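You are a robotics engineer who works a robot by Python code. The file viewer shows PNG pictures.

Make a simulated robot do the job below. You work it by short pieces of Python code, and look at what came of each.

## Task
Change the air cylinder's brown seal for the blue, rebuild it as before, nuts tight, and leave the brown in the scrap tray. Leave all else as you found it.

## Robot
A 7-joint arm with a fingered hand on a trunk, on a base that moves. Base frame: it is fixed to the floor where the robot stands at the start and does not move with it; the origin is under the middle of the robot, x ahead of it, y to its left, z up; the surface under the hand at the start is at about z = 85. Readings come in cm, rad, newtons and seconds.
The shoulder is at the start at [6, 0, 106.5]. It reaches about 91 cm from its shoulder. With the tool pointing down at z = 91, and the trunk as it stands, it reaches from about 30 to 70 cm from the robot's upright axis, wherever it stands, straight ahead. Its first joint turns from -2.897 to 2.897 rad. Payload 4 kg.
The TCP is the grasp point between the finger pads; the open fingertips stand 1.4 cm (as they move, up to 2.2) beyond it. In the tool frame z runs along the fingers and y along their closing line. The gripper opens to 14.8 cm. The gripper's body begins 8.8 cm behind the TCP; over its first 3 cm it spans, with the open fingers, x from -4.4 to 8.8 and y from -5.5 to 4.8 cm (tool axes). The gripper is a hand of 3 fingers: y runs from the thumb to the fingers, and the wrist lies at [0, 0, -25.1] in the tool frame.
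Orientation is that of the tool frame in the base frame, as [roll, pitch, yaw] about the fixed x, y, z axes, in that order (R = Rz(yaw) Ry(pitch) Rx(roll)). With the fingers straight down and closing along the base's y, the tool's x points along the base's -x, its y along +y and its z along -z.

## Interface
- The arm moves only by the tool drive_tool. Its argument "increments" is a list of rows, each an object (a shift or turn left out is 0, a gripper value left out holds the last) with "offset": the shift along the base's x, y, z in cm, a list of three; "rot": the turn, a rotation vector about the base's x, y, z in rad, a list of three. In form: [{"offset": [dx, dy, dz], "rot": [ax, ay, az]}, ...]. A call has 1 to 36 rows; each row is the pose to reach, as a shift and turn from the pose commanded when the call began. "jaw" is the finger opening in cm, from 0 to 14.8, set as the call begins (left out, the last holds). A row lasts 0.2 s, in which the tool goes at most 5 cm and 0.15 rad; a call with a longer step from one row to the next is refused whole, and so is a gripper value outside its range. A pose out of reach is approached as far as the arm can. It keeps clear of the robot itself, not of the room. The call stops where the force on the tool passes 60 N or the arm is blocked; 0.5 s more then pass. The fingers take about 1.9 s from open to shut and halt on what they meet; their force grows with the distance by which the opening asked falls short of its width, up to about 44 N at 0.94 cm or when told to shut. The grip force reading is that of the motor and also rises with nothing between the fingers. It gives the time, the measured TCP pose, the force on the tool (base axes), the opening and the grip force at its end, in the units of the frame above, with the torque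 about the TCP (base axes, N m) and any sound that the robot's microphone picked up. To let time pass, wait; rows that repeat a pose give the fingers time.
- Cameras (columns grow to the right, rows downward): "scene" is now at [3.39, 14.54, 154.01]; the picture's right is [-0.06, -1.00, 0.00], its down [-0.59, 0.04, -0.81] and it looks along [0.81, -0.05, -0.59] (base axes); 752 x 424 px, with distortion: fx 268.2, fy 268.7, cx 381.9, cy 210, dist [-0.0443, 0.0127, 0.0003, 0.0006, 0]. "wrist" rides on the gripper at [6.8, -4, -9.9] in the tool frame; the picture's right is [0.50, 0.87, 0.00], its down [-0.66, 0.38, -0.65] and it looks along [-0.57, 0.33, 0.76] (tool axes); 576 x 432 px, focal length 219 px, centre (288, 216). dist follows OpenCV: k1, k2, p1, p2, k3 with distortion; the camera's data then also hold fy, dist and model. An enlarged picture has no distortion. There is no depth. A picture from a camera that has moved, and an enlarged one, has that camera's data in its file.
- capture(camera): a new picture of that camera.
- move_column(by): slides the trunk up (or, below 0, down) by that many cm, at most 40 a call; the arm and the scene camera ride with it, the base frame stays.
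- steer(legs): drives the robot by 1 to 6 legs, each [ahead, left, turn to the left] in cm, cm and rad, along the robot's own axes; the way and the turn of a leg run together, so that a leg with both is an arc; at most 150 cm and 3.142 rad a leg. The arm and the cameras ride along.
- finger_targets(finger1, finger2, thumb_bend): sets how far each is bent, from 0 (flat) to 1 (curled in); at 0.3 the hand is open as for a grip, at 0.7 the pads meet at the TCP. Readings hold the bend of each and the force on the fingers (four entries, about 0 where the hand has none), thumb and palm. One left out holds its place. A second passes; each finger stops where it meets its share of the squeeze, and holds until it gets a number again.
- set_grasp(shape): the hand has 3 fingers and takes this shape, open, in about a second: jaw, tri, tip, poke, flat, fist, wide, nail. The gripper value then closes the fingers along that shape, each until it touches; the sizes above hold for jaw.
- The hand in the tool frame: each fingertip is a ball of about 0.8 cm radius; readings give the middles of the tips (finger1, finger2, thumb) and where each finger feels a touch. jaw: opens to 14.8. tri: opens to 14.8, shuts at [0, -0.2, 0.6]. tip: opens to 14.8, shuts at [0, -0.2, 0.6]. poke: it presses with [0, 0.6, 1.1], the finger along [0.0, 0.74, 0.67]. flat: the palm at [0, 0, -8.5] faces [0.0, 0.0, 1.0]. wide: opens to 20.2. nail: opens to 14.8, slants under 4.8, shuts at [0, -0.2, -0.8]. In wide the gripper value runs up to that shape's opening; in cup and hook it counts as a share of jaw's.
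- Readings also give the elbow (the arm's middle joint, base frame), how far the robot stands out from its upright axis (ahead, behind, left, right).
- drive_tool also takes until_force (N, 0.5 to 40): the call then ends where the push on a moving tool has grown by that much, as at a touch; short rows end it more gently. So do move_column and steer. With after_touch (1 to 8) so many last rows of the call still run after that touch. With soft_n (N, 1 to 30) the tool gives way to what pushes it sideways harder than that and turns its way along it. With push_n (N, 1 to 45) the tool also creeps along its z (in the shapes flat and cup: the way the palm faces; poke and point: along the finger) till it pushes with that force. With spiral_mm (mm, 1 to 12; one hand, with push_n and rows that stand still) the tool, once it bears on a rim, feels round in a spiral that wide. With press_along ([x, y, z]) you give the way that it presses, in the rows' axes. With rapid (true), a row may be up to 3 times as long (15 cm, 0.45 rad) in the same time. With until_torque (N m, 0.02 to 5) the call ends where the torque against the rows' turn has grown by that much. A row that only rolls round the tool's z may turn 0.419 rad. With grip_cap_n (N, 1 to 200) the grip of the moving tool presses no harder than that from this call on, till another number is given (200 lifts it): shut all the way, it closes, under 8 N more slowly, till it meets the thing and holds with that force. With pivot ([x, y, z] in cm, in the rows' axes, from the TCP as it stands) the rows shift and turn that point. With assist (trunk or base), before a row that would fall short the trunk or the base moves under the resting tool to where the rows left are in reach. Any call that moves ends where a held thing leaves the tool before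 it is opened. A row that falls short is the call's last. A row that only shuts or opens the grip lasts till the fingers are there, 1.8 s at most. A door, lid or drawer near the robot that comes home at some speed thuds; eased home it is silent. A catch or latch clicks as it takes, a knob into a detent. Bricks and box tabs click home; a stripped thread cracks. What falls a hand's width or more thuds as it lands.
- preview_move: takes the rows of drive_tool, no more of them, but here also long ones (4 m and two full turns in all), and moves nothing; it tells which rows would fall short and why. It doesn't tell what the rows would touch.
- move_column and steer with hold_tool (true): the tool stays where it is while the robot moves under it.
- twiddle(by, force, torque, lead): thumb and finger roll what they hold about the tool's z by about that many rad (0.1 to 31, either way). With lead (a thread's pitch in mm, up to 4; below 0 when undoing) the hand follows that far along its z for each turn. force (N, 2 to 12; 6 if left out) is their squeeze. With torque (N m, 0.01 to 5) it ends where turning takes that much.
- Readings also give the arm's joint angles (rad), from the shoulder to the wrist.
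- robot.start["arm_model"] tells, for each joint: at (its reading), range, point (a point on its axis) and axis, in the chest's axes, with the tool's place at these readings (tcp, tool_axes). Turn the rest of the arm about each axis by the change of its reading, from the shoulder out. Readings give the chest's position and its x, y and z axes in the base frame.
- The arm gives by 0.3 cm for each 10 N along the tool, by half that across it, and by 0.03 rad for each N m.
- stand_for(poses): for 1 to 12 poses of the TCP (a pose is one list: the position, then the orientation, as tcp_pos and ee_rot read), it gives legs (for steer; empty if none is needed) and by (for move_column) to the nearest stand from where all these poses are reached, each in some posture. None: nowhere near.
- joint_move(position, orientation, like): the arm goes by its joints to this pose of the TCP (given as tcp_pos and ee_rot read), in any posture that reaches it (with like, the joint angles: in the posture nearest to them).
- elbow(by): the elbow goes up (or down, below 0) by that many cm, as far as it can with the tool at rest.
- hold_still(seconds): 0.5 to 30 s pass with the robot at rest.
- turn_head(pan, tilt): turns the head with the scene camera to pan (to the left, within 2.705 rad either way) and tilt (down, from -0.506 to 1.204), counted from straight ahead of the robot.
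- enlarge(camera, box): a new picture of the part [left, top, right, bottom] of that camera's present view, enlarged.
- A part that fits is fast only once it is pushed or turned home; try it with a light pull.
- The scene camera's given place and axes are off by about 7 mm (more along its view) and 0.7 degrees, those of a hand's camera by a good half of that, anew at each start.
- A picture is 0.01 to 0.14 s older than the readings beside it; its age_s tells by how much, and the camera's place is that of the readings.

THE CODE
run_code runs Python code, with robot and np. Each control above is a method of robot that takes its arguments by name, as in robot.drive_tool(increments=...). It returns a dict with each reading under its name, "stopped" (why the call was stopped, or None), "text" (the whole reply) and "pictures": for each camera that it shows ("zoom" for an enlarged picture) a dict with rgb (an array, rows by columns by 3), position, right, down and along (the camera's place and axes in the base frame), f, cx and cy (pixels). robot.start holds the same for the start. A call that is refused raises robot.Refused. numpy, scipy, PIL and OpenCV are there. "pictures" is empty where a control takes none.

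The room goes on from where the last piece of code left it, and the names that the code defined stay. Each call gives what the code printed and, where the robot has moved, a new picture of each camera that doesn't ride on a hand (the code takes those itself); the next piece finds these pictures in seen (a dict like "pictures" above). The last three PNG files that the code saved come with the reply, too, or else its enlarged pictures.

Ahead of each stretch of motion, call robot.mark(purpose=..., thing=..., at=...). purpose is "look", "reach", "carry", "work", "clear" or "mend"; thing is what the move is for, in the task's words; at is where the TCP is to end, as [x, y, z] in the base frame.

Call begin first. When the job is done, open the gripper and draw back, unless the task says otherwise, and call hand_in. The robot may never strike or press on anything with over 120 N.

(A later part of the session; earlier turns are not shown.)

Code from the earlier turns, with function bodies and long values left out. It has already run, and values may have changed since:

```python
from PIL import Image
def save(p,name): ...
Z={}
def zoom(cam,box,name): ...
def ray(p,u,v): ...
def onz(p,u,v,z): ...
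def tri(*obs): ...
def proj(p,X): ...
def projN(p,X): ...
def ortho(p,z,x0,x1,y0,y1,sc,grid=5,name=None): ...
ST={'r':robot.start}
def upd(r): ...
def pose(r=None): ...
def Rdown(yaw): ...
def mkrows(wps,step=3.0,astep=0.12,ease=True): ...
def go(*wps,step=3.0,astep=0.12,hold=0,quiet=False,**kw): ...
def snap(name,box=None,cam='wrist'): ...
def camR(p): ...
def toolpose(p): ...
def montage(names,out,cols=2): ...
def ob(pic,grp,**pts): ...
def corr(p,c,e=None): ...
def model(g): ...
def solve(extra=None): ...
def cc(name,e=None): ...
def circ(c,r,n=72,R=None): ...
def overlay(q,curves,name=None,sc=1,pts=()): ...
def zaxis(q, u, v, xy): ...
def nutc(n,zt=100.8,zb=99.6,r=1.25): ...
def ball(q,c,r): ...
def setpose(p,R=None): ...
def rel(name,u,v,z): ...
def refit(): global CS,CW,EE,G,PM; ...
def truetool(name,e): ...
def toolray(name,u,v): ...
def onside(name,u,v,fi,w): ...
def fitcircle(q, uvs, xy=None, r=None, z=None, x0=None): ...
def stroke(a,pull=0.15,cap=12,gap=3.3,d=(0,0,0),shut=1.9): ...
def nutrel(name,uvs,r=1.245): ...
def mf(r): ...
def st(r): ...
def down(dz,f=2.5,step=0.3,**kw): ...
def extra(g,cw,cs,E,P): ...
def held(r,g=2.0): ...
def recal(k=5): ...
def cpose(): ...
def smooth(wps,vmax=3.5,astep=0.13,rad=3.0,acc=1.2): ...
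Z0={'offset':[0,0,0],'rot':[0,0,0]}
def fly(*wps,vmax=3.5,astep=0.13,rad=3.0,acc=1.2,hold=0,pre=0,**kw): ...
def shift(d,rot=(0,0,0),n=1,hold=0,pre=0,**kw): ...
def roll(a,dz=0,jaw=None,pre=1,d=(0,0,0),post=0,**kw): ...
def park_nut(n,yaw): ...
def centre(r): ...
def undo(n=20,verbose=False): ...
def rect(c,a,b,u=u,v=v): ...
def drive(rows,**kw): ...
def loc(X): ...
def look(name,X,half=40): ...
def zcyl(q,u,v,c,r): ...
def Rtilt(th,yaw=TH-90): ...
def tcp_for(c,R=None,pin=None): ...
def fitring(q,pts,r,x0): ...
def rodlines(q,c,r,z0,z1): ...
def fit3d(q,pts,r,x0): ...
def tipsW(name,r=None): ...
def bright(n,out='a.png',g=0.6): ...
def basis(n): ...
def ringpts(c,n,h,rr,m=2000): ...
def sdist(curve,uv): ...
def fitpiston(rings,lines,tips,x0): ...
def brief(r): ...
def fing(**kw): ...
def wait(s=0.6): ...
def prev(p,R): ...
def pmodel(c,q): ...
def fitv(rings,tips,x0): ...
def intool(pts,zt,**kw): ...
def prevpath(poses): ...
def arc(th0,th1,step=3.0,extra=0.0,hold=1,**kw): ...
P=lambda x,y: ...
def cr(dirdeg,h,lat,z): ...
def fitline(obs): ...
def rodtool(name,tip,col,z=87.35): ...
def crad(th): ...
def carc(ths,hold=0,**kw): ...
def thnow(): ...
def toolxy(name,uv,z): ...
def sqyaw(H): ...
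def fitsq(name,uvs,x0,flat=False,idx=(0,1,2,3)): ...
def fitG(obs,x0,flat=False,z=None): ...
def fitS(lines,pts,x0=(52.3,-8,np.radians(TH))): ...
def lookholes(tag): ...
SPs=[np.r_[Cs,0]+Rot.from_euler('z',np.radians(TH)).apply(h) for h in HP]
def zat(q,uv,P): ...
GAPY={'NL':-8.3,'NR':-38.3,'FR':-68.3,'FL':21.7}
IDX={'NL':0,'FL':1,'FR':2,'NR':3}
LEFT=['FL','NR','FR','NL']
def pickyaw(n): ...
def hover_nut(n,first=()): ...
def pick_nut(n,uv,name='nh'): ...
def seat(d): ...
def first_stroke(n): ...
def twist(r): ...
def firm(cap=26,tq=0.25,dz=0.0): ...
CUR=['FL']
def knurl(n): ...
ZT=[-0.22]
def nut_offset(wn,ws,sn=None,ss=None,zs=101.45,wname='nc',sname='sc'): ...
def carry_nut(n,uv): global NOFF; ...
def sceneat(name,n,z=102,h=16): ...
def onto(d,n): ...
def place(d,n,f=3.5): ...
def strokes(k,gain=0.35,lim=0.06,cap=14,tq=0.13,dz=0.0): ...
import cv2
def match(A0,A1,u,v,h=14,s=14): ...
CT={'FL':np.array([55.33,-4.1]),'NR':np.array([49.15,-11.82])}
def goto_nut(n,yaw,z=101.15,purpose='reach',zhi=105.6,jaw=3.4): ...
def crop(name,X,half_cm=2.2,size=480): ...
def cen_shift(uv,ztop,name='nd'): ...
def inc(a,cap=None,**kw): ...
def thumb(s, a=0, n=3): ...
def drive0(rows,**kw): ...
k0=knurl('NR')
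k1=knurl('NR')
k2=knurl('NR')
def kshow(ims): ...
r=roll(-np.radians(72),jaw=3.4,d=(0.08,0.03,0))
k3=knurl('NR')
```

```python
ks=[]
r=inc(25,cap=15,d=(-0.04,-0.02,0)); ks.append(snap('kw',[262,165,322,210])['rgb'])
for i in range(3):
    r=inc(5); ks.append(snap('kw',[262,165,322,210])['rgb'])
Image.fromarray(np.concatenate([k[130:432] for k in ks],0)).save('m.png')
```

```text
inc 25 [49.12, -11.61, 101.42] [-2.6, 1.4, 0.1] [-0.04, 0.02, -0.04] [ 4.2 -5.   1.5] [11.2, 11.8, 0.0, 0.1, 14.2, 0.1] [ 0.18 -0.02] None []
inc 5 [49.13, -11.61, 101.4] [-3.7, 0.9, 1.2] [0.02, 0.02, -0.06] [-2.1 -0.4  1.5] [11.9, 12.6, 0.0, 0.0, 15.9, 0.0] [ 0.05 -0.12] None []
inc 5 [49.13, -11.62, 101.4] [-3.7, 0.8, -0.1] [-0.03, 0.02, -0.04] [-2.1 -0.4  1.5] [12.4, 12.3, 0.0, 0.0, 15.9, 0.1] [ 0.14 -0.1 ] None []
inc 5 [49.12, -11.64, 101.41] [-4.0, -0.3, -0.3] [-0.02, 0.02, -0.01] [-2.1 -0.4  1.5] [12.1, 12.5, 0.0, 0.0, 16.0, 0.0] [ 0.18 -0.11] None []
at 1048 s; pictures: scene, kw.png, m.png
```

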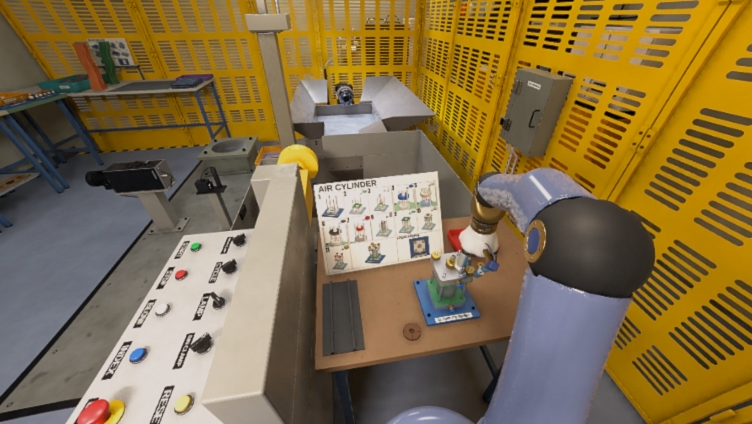

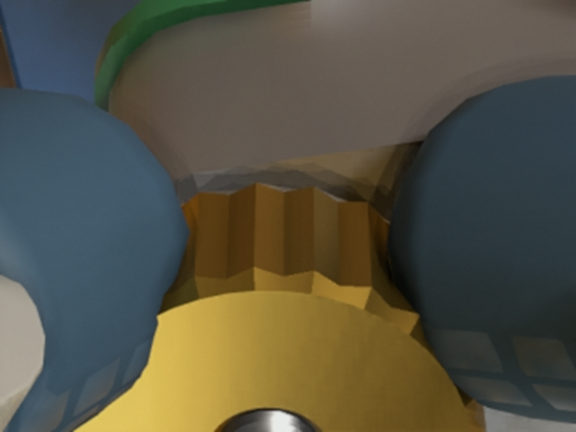

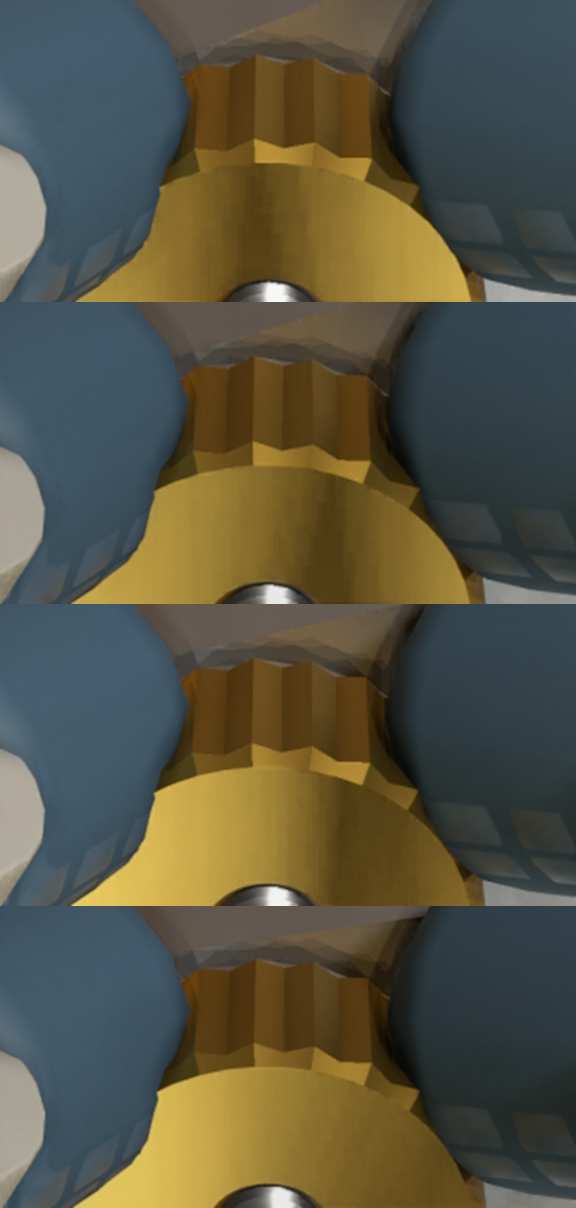

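```python
r=inc(28)
r=drive([Z0],jaw=3.4)
CT['NR']=np.array([49.05,-11.84])
r=goto_nut('FL',GAPY['FL']-34,purpose='mend',z=101.15); CUR[0]='FL'
a=snap('nd',[250,150,334,228]); s=snap('s_h5',[424,243,480,287],cam='scene')
PTS=dict(bolt=(48,375),studfoot=(172,372),NLtip=(304,283),NLcorner=(275,356),port=(420,372),cap=(447,398),gaskR=(555,365))
for nme,(u,v) in PTS.items(): print(nme,match(Z['s160']['rgb'],s['rgb'],u,v))
```

```text
inc 28 [49.16, -11.89, 101.26] [-3.7, -2.9, 0.4] [-0.04, 0.03, -0.05] [-2.1 -3.7  1.5] [12.7, 12.7, 0.0, 0.1, 16.4, 0.0] [ 0.17 -0.06] None []
t 1052.5 pos [55.46, -4.15, 101.17] cmd [ 55.33  -4.1  101.15] rot [-3.136, 0.0, 2.931] F [0.4, 0.1, -0.8] None gap 3.5 [0.0, 0.0, 0.0, 0.0, 0.0, 0.0] stop 
[0.0, 0.0, 0.0, 0.0, 0.0, 0.0] None
bolt (3.0, 1.25, 0.99)
studfoot (3.0, 1.75, 0.99)
NLtip (3.25, 2.0, 0.98)
NLcorner (-2.0, -0.5, 0.94)
port (-1.0, -3.25, 0.94)
cap (-0.25, -3.5, 0.98)
gaskR (11.0, -6.25, 0.78)
at 1053 s; pictures: scene, nd.png, s_h5.png
```

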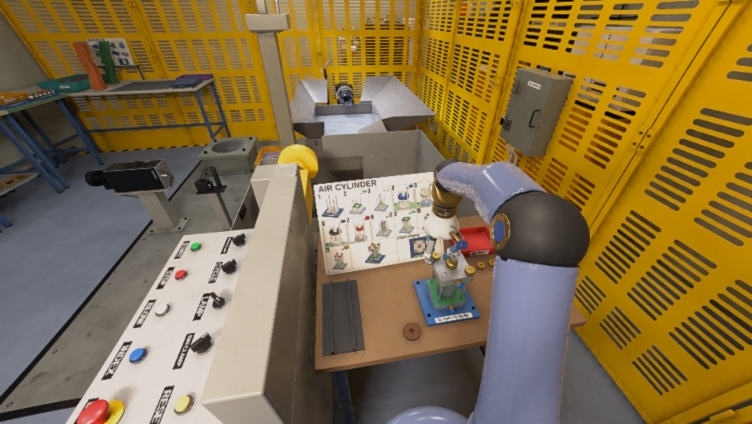

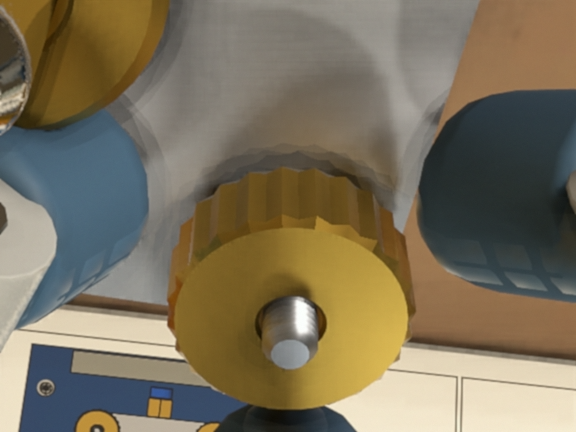

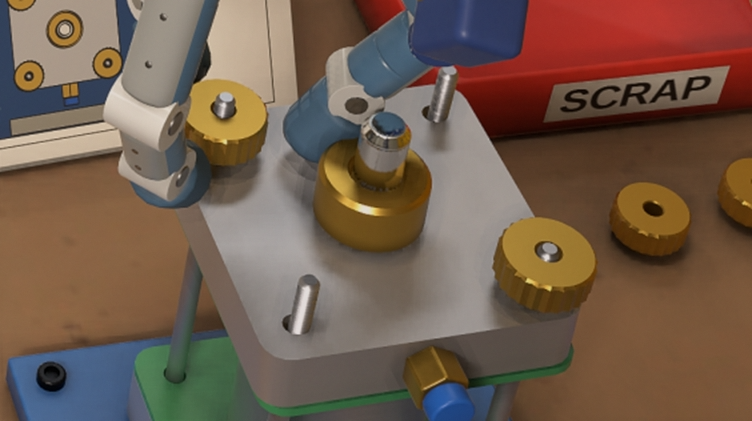

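```python
d=cen_shift((291,324),100.93)
ks=[]
r=inc(20,cap=15,d=d*0.7); ks.append(snap('kw',[262,165,322,210])['rgb'])
for i in range(3):
    if np.abs(twist(r)[:2]).max()>20: break
    r=inc(6); ks.append(snap('kw',[262,165,322,210])['rgb'])
Image.fromarray(np.concatenate([k[100:402] for k in ks],0)).save('m.png')
```

```text
off [0.166 0.068 0.215] shift [-0.135  0.017  0.   ]
inc 20 [55.45, -4.16, 101.15] [3.8, 0.5, -0.4] [-0.02, -0.06, -0.07] [8.3 8.4 3.5] [11.3, 12.8, 0.1, 0.0, 11.8, 0.0] [-0.05  0.05] None []
inc 6 [55.38, -4.0, 101.17] [3.9, 1.0, -0.2] [-0.02, -0.01, -0.12] [8.3 1.5 3.5] [13.4, 12.1, 0.0, 0.0, 14.2, 0.0] [-0.08 -0.06] None []
inc 6 [55.37, -3.96, 101.19] [2.3, 1.6, 0.0] [0.0, -0.03, -0.17] [8.3 1.5 3.5] [15.3, 11.8, 0.0, 0.1, 14.8, 0.0] [-0.16 -0.05] None []
inc 6 [55.55, -3.94, 101.19] [3.8, 2.1, -0.2] [-0.01, -0.03, -0.16] [-4.3 -4.2  3.5] [15.5, 10.7, 0.0, 0.1, 15.9, 0.1] [-0.21 -0.09] None []
at 1057 s; pictures: scene, kw.png, m.png
```

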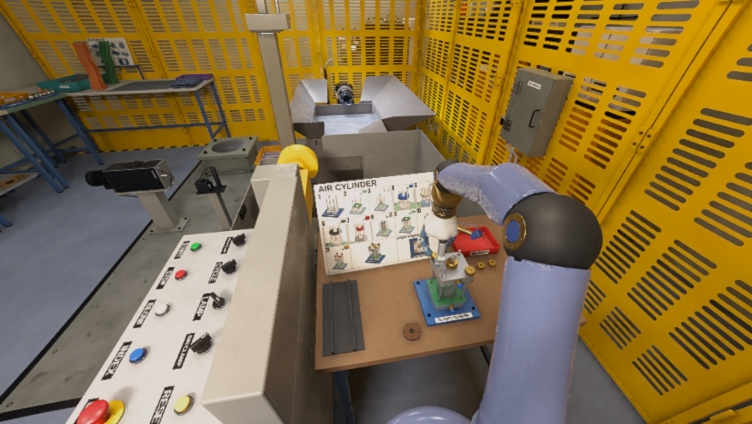

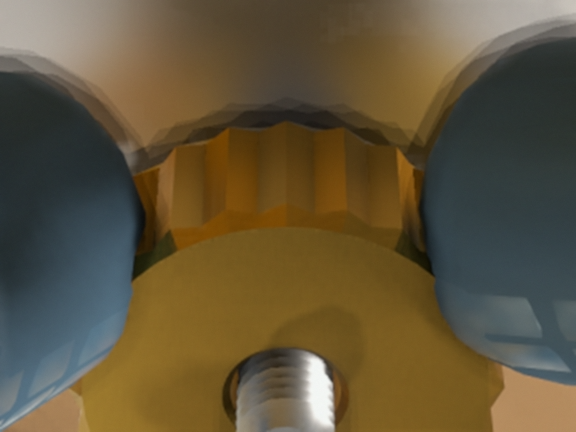

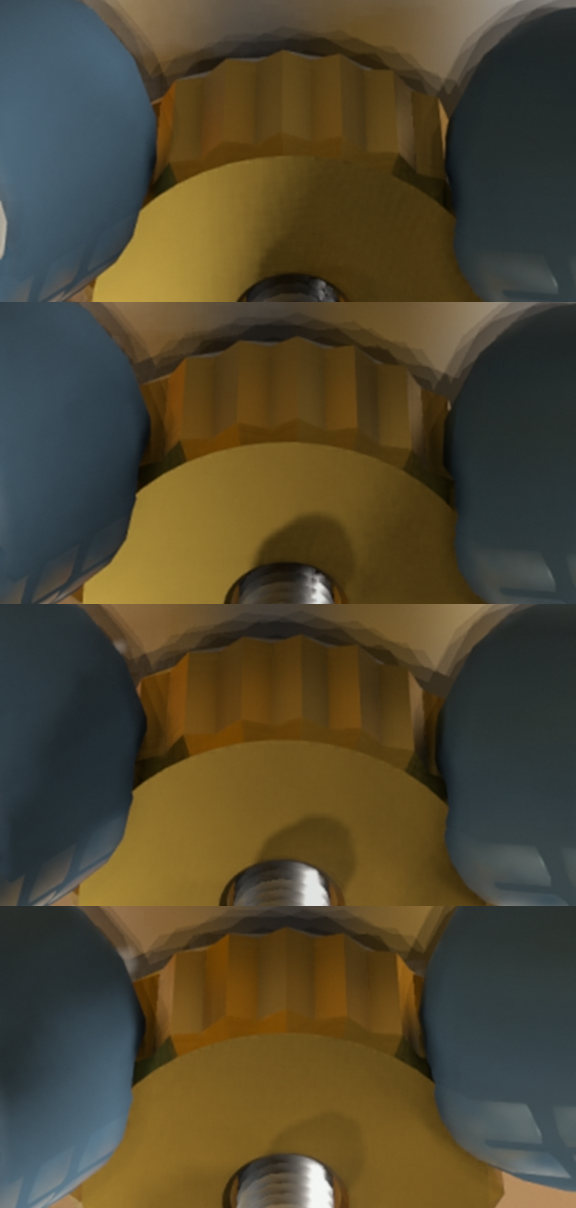

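```python
def headpos():
    s=snap('s_h6',[424,243,480,287],cam='scene'); m={k:np.array(match(Z['s160']['rgb'],s['rgb'],*PTS[k])) for k in ['studfoot','NLtip','NLcorner','port','cap']}
    ref=m['NLtip'][:2] if m['NLtip'][2]>0.93 else m['studfoot'][:2]
    print('  head rel',{k:(np.round(m[k][:2]-ref,2).tolist(),m[k][2]) for k in m})
r=inc(34); headpos()
def back(k,cap=14):
    for i in range(k):
        r=ST['r']; c=centre(r); d=c*0.35; nd=np.linalg.norm(d); d=d*min(1,0.06/max(nd,1e-6)) if np.linalg.norm(c)>0.07 else np.zeros(3)
        r1=roll(-np.radians(72),jaw=3.3,d=d)
        r=roll(np.radians(72),jaw=0,grip_cap_n=cap)
        print(r['tcp_pos'],r['ft_force'],r['torque'][2],np.round(centre(r)[:2],2),twist(r),r['finger forces'][0],max(r1['finger forces']),r1['stopped'],r['stopped']); headpos()
        if np.abs(twist(r)[:2]).max()>25: break
    return r
if abs(r['torque'][2])<0.13 and np.abs(twist(r)[:2]).max()<15: r=back(2)
```

```text
inc 34 [55.57, -3.92, 101.21] [3.9, -0.2, -0.3] [-0.05, -0.02, 0.0] [-31.   -6.2   0.8] [12.1, 12.0, 0.0, 0.0, 11.1, 0.0] [-0.12 -0.19] None []
  head rel {'studfoot': ([0.0, 0.0], np.float64(0.96)), 'NLtip': ([0.75, 0.0], np.float64(0.85)), 'NLcorner': ([-2.0, -1.5], np.float64(0.98)), 'port': ([-0.5, -3.5], np.float64(0.96)), 'cap': ([-0.25, -3.5], np.float64(0.98))}
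at 1058 s; pictures: scene, s_h6.png
```

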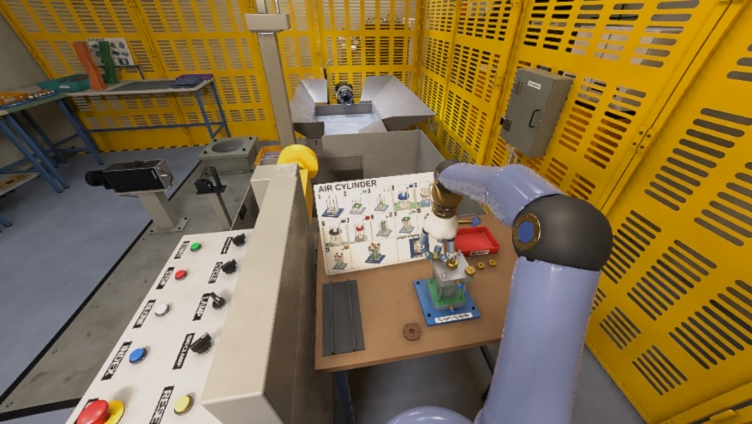

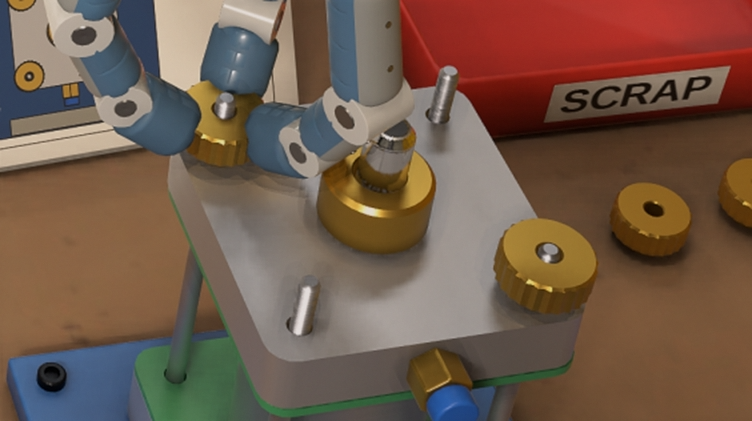

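```python
r=back(3,cap=11)
```

```text
[55.28, -4.09, 100.98] [2.6, -0.8, 0.6] -0.01 [-0.05  0.01] [-5.2  1.1  0. ] 8.6 0.1 None None
  head rel {'studfoot': ([0.0, 0.0], np.float64(0.96)), 'NLtip': ([0.5, 0.0], np.float64(0.88)), 'NLcorner': ([-4.0, -2.0], np.float64(0.98)), 'port': ([-2.75, -2.75], np.float64(0.96)), 'cap': ([-2.75, -2.5], np.float64(0.99))}
[55.33, -4.04, 101.16] [-0.9, 0.0, 0.1] 0.01 [0.01 0.08] [-3.2  3.  -1.3] 9.6 0.1 None None
  head rel {'studfoot': ([0.0, 0.0], np.float64(0.97)), 'NLtip': ([0.75, 0.0], np.float64(0.87)), 'NLcorner': ([-2.0, -0.75], np.float64(0.98)), 'port': ([-1.75, -0.75], np.float64(0.97)), 'cap': ([-2.0, -0.25], np.float64(0.99))}
[55.36, -4.12, 101.21] [-3.7, 0.7, 0.2] -0.03 [ 0.04 -0.12] [ 2.1 -5.5 -0.6] 9.6 0.1 None None
  head rel {'studfoot': ([0.0, 0.0], np.float64(0.97)), 'NLtip': ([0.25, -0.25], np.float64(0.88)), 'NLcorner': ([-1.25, 0.0], np.float64(0.98)), 'port': ([-1.5, 0.25], np.float64(0.97)), 'cap': ([-2.5, 1.25], np.float64(0.99))}
at 1071 s; pictures: scene, s_h6.png
```

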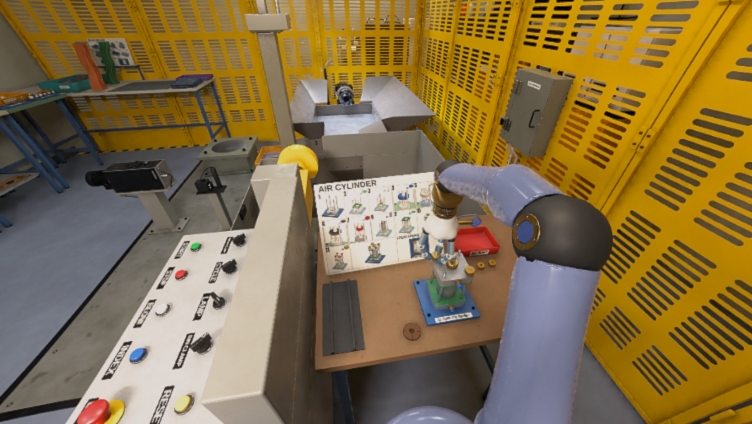

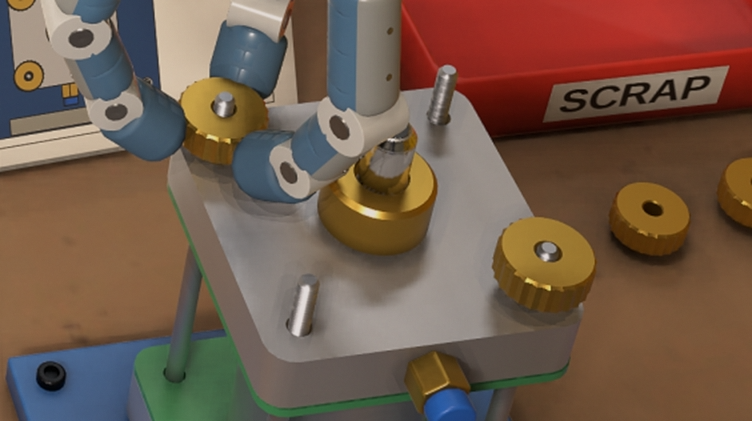

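```python
def rect(name,z,x0=46,x1=58,y0=-14.5,y1=-1.5,s=70):
    q=cc(name); xs=np.arange(x1,x0,-1/s); ys=np.arange(y1,y0,-1/s); XX,YY=np.meshgrid(xs,ys,indexing='ij'); P=np.stack([XX,YY,np.full_like(XX,z)],-1).reshape(-1,3)
    D=P-np.array(q['position']); w=D@np.array(q['along']); u=q['cx']+q['f']*(D@np.array(q['right']))/w; v=q['cy']+q['f']*(D@np.array(q['down']))/w
    return cv2.remap(Z[name]['rgb'],u.reshape(XX.shape).astype(np.float32),v.reshape(XX.shape).astype(np.float32),cv2.INTER_CUBIC)
a=rect('s22',99.45); b=rect('s_h6',99.45)
Image.fromarray(np.concatenate([a,b],1)).save('m.png')
for nme,X in dict(NLhole=SPs[0],NLcorner=(47.3,-4.3),FRhole=SPs[2],port=(46.9,-7.6),NRfront=(47.7,-12.6)).items():
    u=int((-1.5-X[1])*70); v=int((58-X[0])*70); print(nme,np.round(np.array(match(a,b,u,v,h=35,s=20))/[70,70,1],3))
a=rect('s22',101.45); b=rect('s_h6',101.45)
for i in range(4):
    X=SPs[i]; u=int((-1.5-X[1])*70); v=int((58-X[0])*70); print('tip',i,np.round(np.array(match(a,b,u,v,h=22,s=20))/[70,70,1],3))
```

```text
NLhole [ 0.039 -0.036  0.82 ]
NLcorner [ 0.068 -0.043  0.93 ]
FRhole [ 0.029 -0.046  0.9  ]
port [0.057 0.    0.75 ]
NRfront [-0.286  0.096 -0.15 ]
tip 0 [-0.118  0.286  0.53 ]
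tip 1 [ 0.029 -0.011  0.79 ]
tip 2 [0.018 0.011 0.94 ]
tip 3 [0.014 0.011 0.77 ]
at 1071 s; pictures: m.png
```

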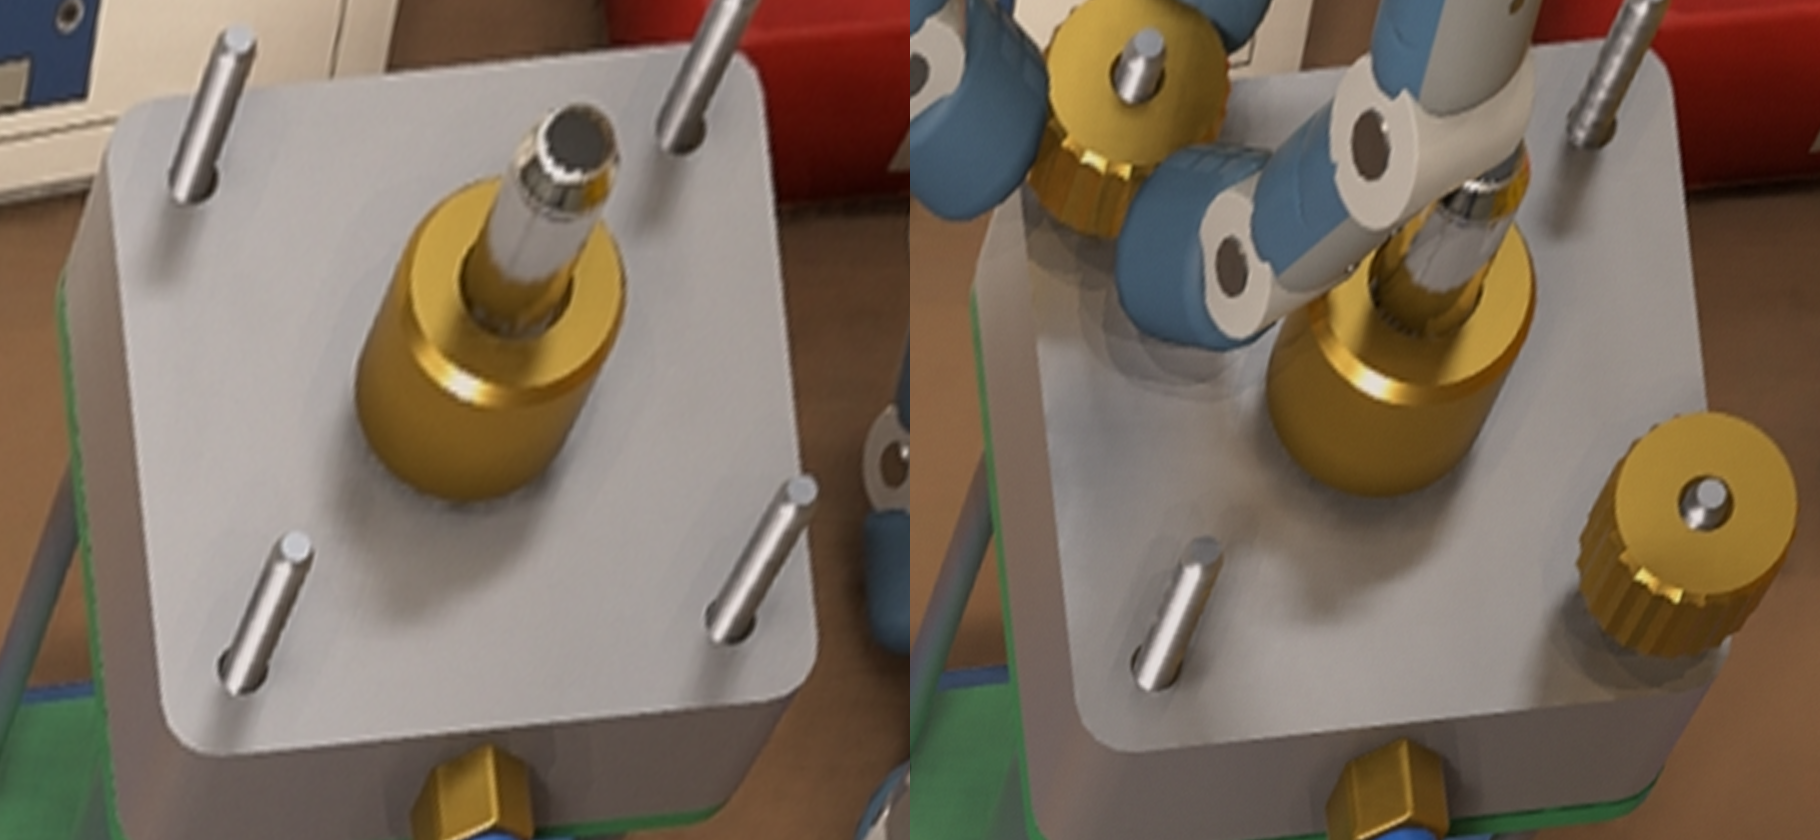

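```python
LEFT.remove('NR')
robot.mark(purpose='clear',thing='nut',at=[55.3,-4.1,107])
r=roll(-np.radians(30),jaw=3.4)
p0,R0=cpose()
r=hover_nut('FR',first=[([p0[0],p0[1],107],R0),([p0[0]+2.5,p0[1]-7,108],Rdown(0))])
print(cpose()[0],pose()[0],toolpose(Z['nh'])[0])
```

```text
yaw -40 clear 1.5099936732224495
t 1077.6 pos [63.35, -23.03, 89.29] cmd [ 63.23 -22.99  89.2 ] rot [-3.139, 0.004, 2.447] F [-0.4, 0.4, 0.8] None gap 3.91 [0.0, 0.1, 0.0, 0.0, 0.1, 0.1] stop 
mean None tips [[2.31, 1.34, 0.69], [-2.3, 1.37, 0.61], [-0.02, -2.77, 0.51]] touch None
[ 63.229 -22.988  89.2  ] [ 63.35 -23.03  89.29] [ 63.334 -23.103  89.245]
at 1078 s; pictures: scene, nh.png
```

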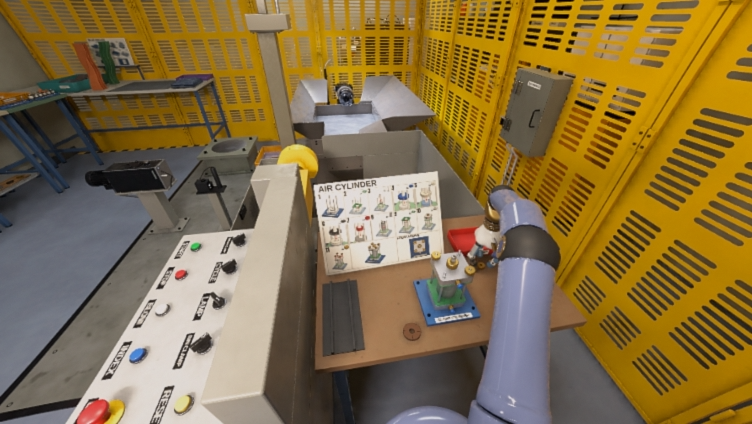

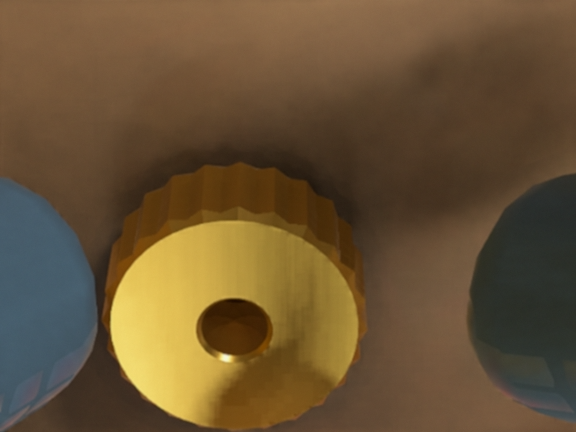

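```python
def pick_nut(n,uv,name='nh'):
    q=cc(name); pt,Rt_=toolpose(Z[name]); pr=pose()[0]; zt=(pt[2]+pr[2])/2
    X=onz(q,*uv,86.57+(pt[2]-zt)); off=Rt_.inv().apply(X-pt); d=Rt_.apply([off[0]-0.03,off[1]-0.08,0]); p0,_=cpose(); print('nut',X,'off',off,'z',zt)
    r=fly([p0[0]+d[0],p0[1]+d[1],p0[2]-1.0],[p0[0]+d[0],p0[1]+d[1],p0[2]-(zt-86.72)],vmax=1.0,acc=0.7,rad=0.5)
    a=snap('na',[250,165,334,228])
    r=drive([Z0]*5,jaw=0,grip_cap_n=12); brief(r); st(r); print('centre',centre(r),toolpose(snap('na2',[250,165,334,228]))[0])
    if not held(r) or np.linalg.norm(centre(r))>0.3: return r
    robot.mark(purpose='carry',thing='nut',at=[float(SPs[IDX[n]][0]),float(SPs[IDX[n]][1]),101.4])
    r=drive([{'offset':[0,0,z]} for z in (0.3,0.9,1.7,2.4)]); brief(r); st(r)
    snap('nb',[250,165,334,228]); return r
r=pick_nut('FR',(234.5,329))
```

```text
nut [ 63.342 -23.534  86.547] off [-0.276 -0.31   2.7  ] z 89.26735808408117
t 1078.8 pos [63.29, -23.46, 86.72] cmd [ 63.21 -23.48  86.65] rot [-3.139, 0.002, 2.447] F [-0.1, 0.1, 0.6] None gap 3.91 [0.0, 0.0, 0.0, 0.1, 0.0, 0.1] stop 
t 1080.6 pos [63.29, -23.46, 86.71] cmd [ 63.21 -23.48  86.65] rot [-3.139, 0.004, 2.447] F [0.5, -0.8, 0.4] [ 0.02  0.34 -0.08] gap 2.37 [7.1, 7.3, 0.0, 0.1, 7.0, 0.0] stop 
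mean [ 0.02  0.34 -0.08] tips [[1.76, 0.92, 0.54], [-1.53, 0.87, 0.5], [-0.08, -1.92, 0.49]] touch [[1.37, 0.58, 0.54], [-1.11, 0.63, 0.49], [0.06, -1.25, 0.53]]
centre [-0.034  0.147  0.   ] [ 63.258 -23.586  86.665]
t 1081.8 pos [63.2, -23.54, 89.14] cmd [ 63.21 -23.48  89.05] rot [-3.139, 0.004, 2.447] F [-0.3, 0.1, -0.5] None gap 2.37 [7.0, 7.3, 0.1, 0.0, 6.8, 0.0] stop 
mean None tips [[1.76, 0.92, 0.54], [-1.53, 0.87, 0.5], [-0.08, -1.92, 0.49]] touch [[1.26, 0.63, 0.51], [-1.06, 0.56, 0.51], [0.14, -1.32, 0.49]]
at 1082 s; pictures: scene, na.png, na2.png, nb.png
```

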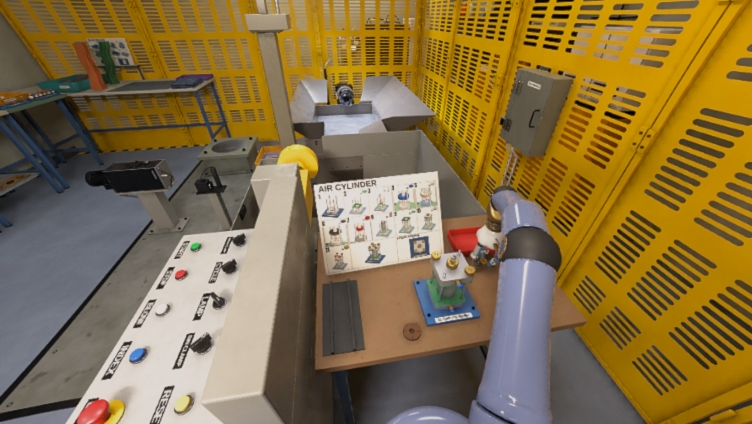

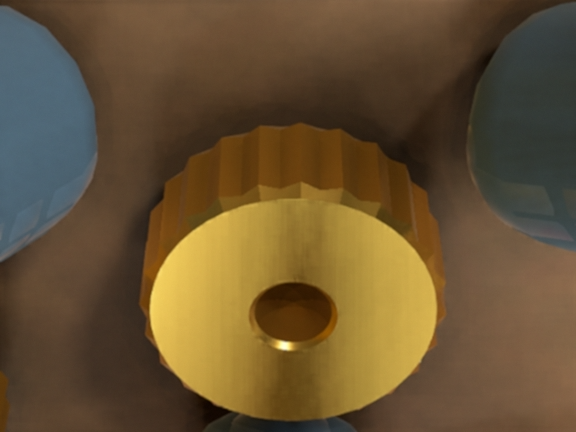

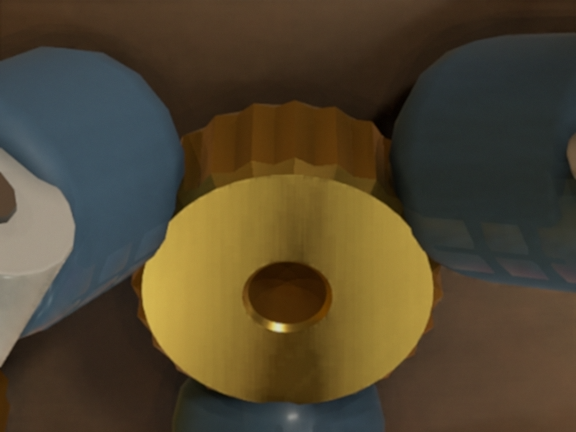

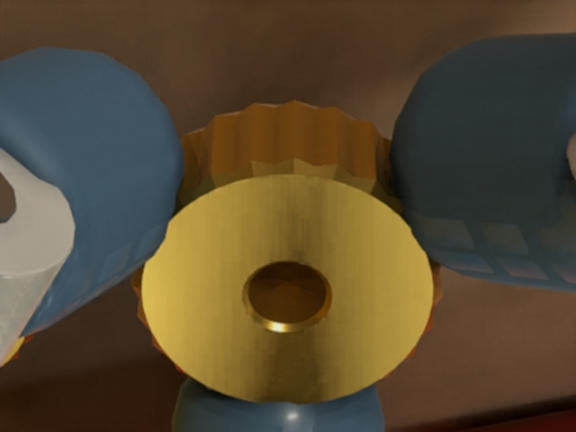

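```python
ZT[0]=0.1
r=carry_nut('FR',(287.5,296))
snap('nz',[275,155,315,195])
```

```text
nut in tool [ 0.25  -0.025  0.099]
t 1085.1 pos [56.45, -11.08, 104.16] cmd [ 56.37 -11.33 104.3 ] rot [-3.134, 0.006, 2.616] F [0.0, 0.2, -0.6] [-0.11 -0.03 -0.42] gap 2.4 [7.1, 6.3, 0.1, 0.0, 6.9, 0.1] stop 
mean [-0.11 -0.03 -0.42] tips [[1.76, 0.92, 0.54], [-1.48, 0.87, 0.61], [-0.08, -1.92, 0.49]] touch [[1.35, 0.57, 0.46], [-1.1, 0.67, 0.59], [0.07, -1.3, 0.43]]
at 1085 s; pictures: scene, nc.png, sc.png, nz.png
```

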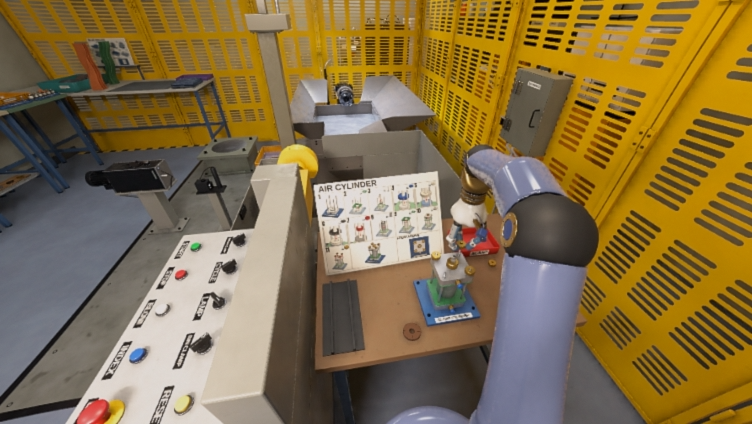

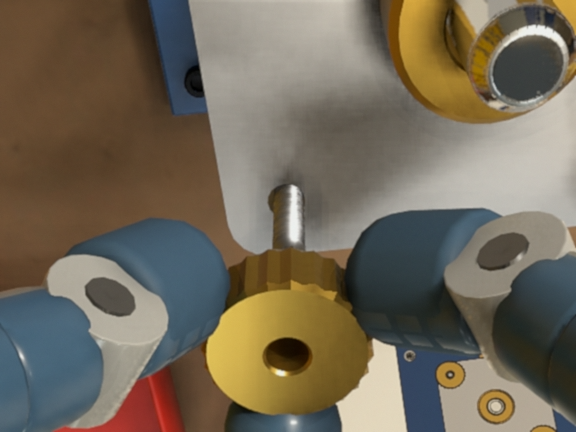

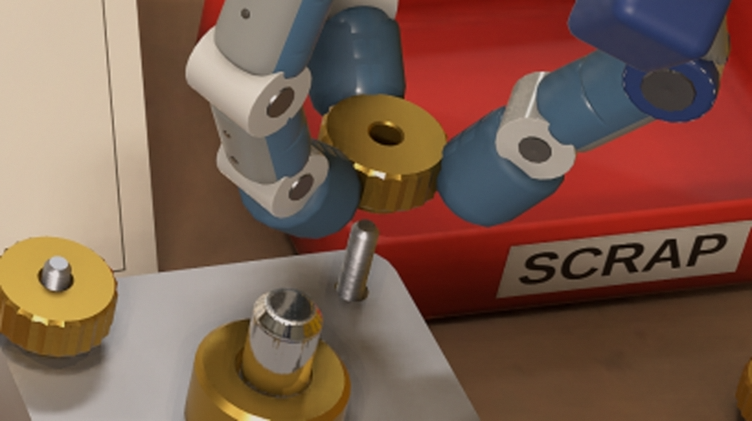

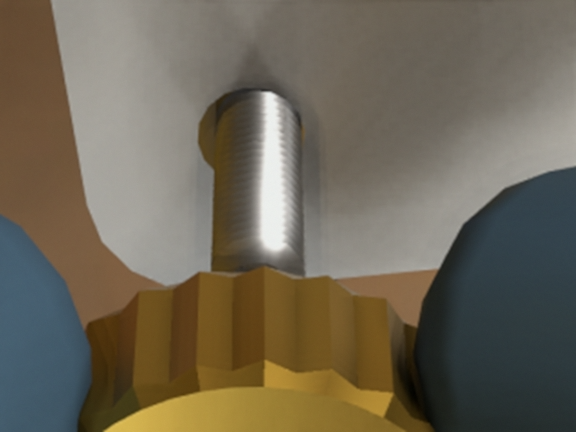

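```python
d1=nut_offset((288,356),(288.8,203.4),(386,133),(352,292),zs=99.45)
d2=nut_offset((288,356),(289,255),(386,133),(366,226))
print(d1,d2,toolpose(Z['nc'])[0],SPs[2])
```

```text
offset [-0.101 -0.014 -4.657] [ 0.03  0.01 -0.05 -0.02 -0.02] zn 104.02068187815482
offset [-0.189  0.01  -2.594] [ 0.   -0.   -0.    0.   -0.01] zn 104.02068187815482
[-0.101 -0.014 -2.657] [-0.189  0.01  -2.594] [ 56.698 -11.117 104.081] [ 56.141 -11.125   0.   ]
at 1085 s; pictures: none, as the robot has not moved
```

```python
r=onto(np.array([-0.15,0.03,-2.62]),'FR')
```

```text
t 1086.0 pos [56.34, -10.97, 103.52] cmd [ 56.22 -11.3  103.6 ] rot [-3.134, 0.006, 2.616] F [-0.4, -0.1, -1.4] [ 0.03  0.41 -0.43] gap 2.4 [7.1, 6.4, 0.0, 0.0, 6.9, 0.0] stop 
mean [ 0.03  0.41 -0.43] tips [[1.76, 0.92, 0.54], [-1.48, 0.87, 0.61], [-0.08, -1.92, 0.49]] touch [[1.34, 0.6, 0.54], [-1.08, 0.56, 0.53], [0.14, -1.31, 0.54]]
at 1086 s; pictures: scene, nc.png, sc.png
```

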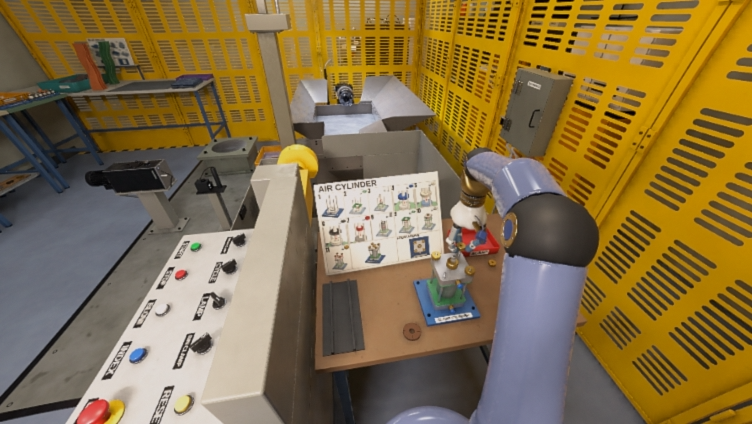

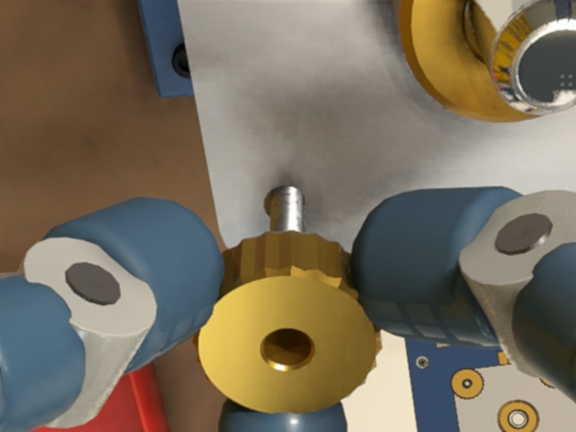

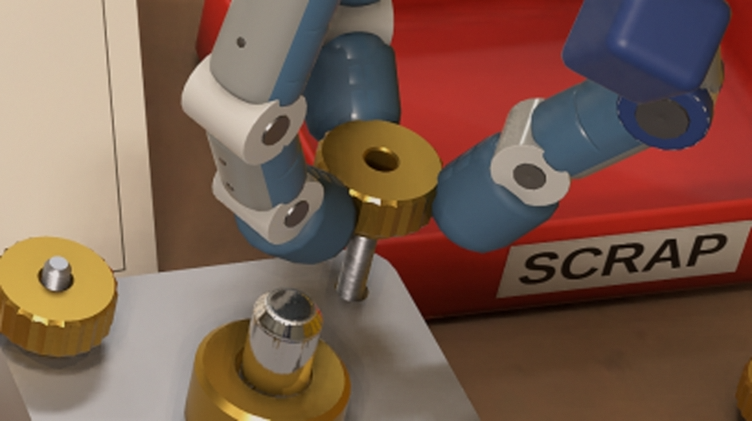

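```python
d=nut_offset((288,349),(287,205),(381,159),(352,292),zs=99.45); print(d)
def seat(d,n):
    rows=[{'offset':[float(d[0]),float(d[1]),-0.18*k]} for k in range(1,15)]
    r=drive(rows,until_force=4); brief(r); st(r); print(r['torque'],centre(r))
    snap('nd',[250,150,334,228]); sceneat('sd',n,z=101,h=10); return r
if np.linalg.norm(d[:2])<0.2: r=seat(d*0.8,'FR')
```

```text
offset [ 0.011 -0.043 -4.017] [ 0.02  0.01 -0.03 -0.02 -0.  ] zn 103.44979580492726
[ 0.011 -0.043 -2.017]
t 1087.5 pos [56.36, -11.34, 103.12] cmd [ 56.23 -11.33 103.12] rot [-3.134, 0.006, 2.616] F [-0.4, -0.1, 0.5] None gap 2.43 [9.2, 7.9, 0.0, 0.0, 9.2, 0.0] stop stopped in row 5: the force on the tool changed by as much as was aske
mean None tips [[1.76, 0.92, 0.54], [-1.48, 0.87, 0.61], [0.01, -1.78, 0.47]] touch [[1.36, 0.6, 0.51], [-1.1, 0.58, 0.58], [0.04, -1.27, 0.51]]
[0.02, 0.03, 0.05] [-0.084  0.123  0.   ]
at 1087 s; pictures: scene, nd.png, sd.png
```

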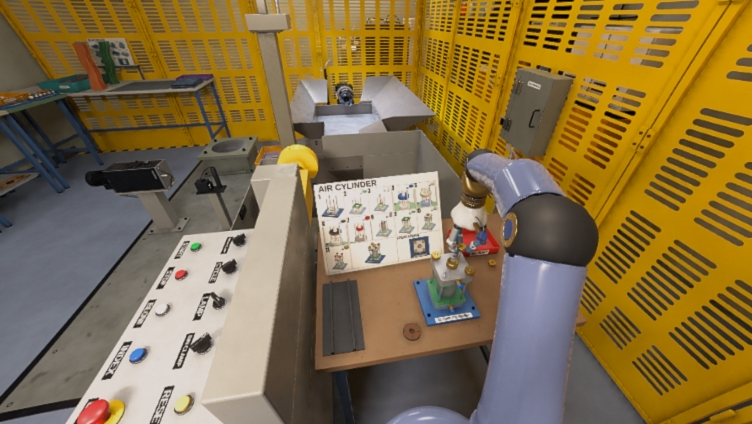

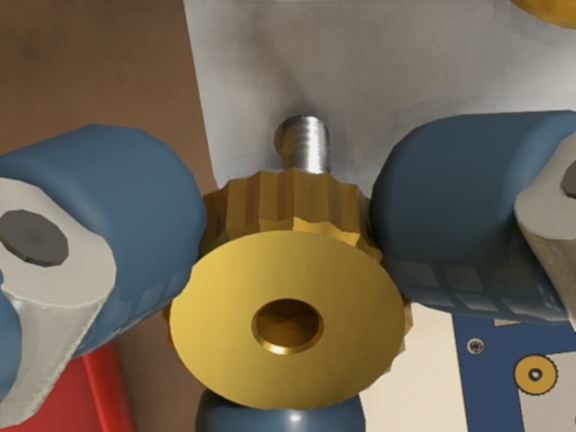

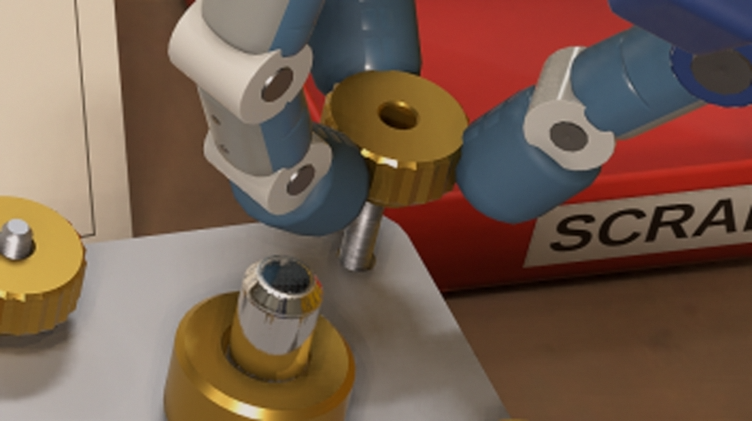

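```python
d=nut_offset((287,326),(305,140),(398,115),(358,260),zs=99.45,wname='nd',sname='sd'); print(d)
rows=[{'offset':[float(d[0]*0.5),float(d[1]*0.5),0.12]},{'offset':[float(d[0]),float(d[1]),0.12]},{'offset':[float(d[0]),float(d[1]),0.12]}]
r=drive(rows); brief(r)
snap('nd',[250,150,334,228]); sceneat('sd','FR',z=101,h=10)
```

```text
offset [-0.172  0.204 -3.604] [ 0.02  0.01 -0.04 -0.02 -0.01] zn 102.9987672249443
[-0.172  0.204 -1.604]
t 1088.1 pos [56.2, -11.12, 103.22] cmd [ 56.06 -11.13 103.24] rot [-3.134, 0.006, 2.616] F [0.1, -0.7, -0.9] None gap 2.53 [7.8, 6.5, 0.0, 0.1, 7.5, 0.0] stop
at 1088 s; pictures: scene, nd.png, sd.png
```

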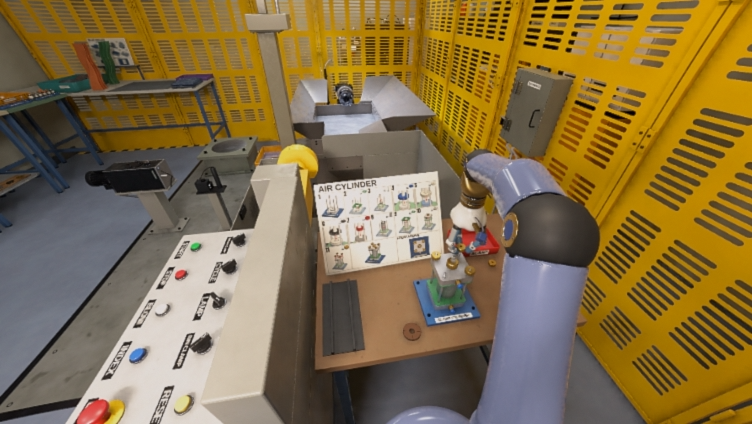

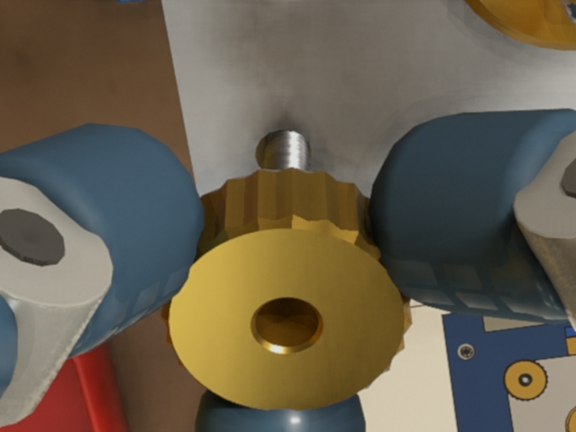

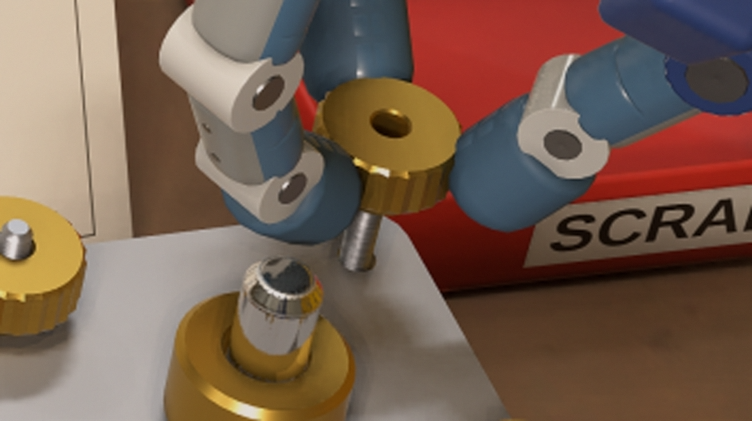

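```python
d=nut_offset((287,325),(287,155),(390,123),(358,260),zs=99.45,wname='nd',sname='sd'); print(d)
if np.linalg.norm(d[:2])<0.2: r=seat(d*0.8,'FR')
```

```text
offset [ 0.117 -0.029 -3.681] [ 0.03  0.02 -0.04 -0.03 -0.  ] zn 103.11175213629804
[ 0.117 -0.029 -1.681]
t 1091.3 pos [56.27, -11.1, 101.47] cmd [ 56.15 -11.15 101.47] rot [-3.134, 0.006, 2.616] F [-0.2, -0.5, 2.0] None gap 2.51 [9.3, 7.8, 0.0, 0.0, 9.9, 0.1] stop stopped in row 13: the force on the tool changed by as much as was ask
mean None tips [[1.76, 0.92, 0.54], [-1.48, 0.93, 0.43], [-0.05, -1.76, 0.5]] touch [[1.32, 0.62, 0.48], [-1.09, 0.63, 0.51], [0.07, -1.34, 0.49]]
[0.04, -0.02, 0.02] [-0.091  0.066  0.   ]
at 1091 s; pictures: scene, nd.png, sd.png
```

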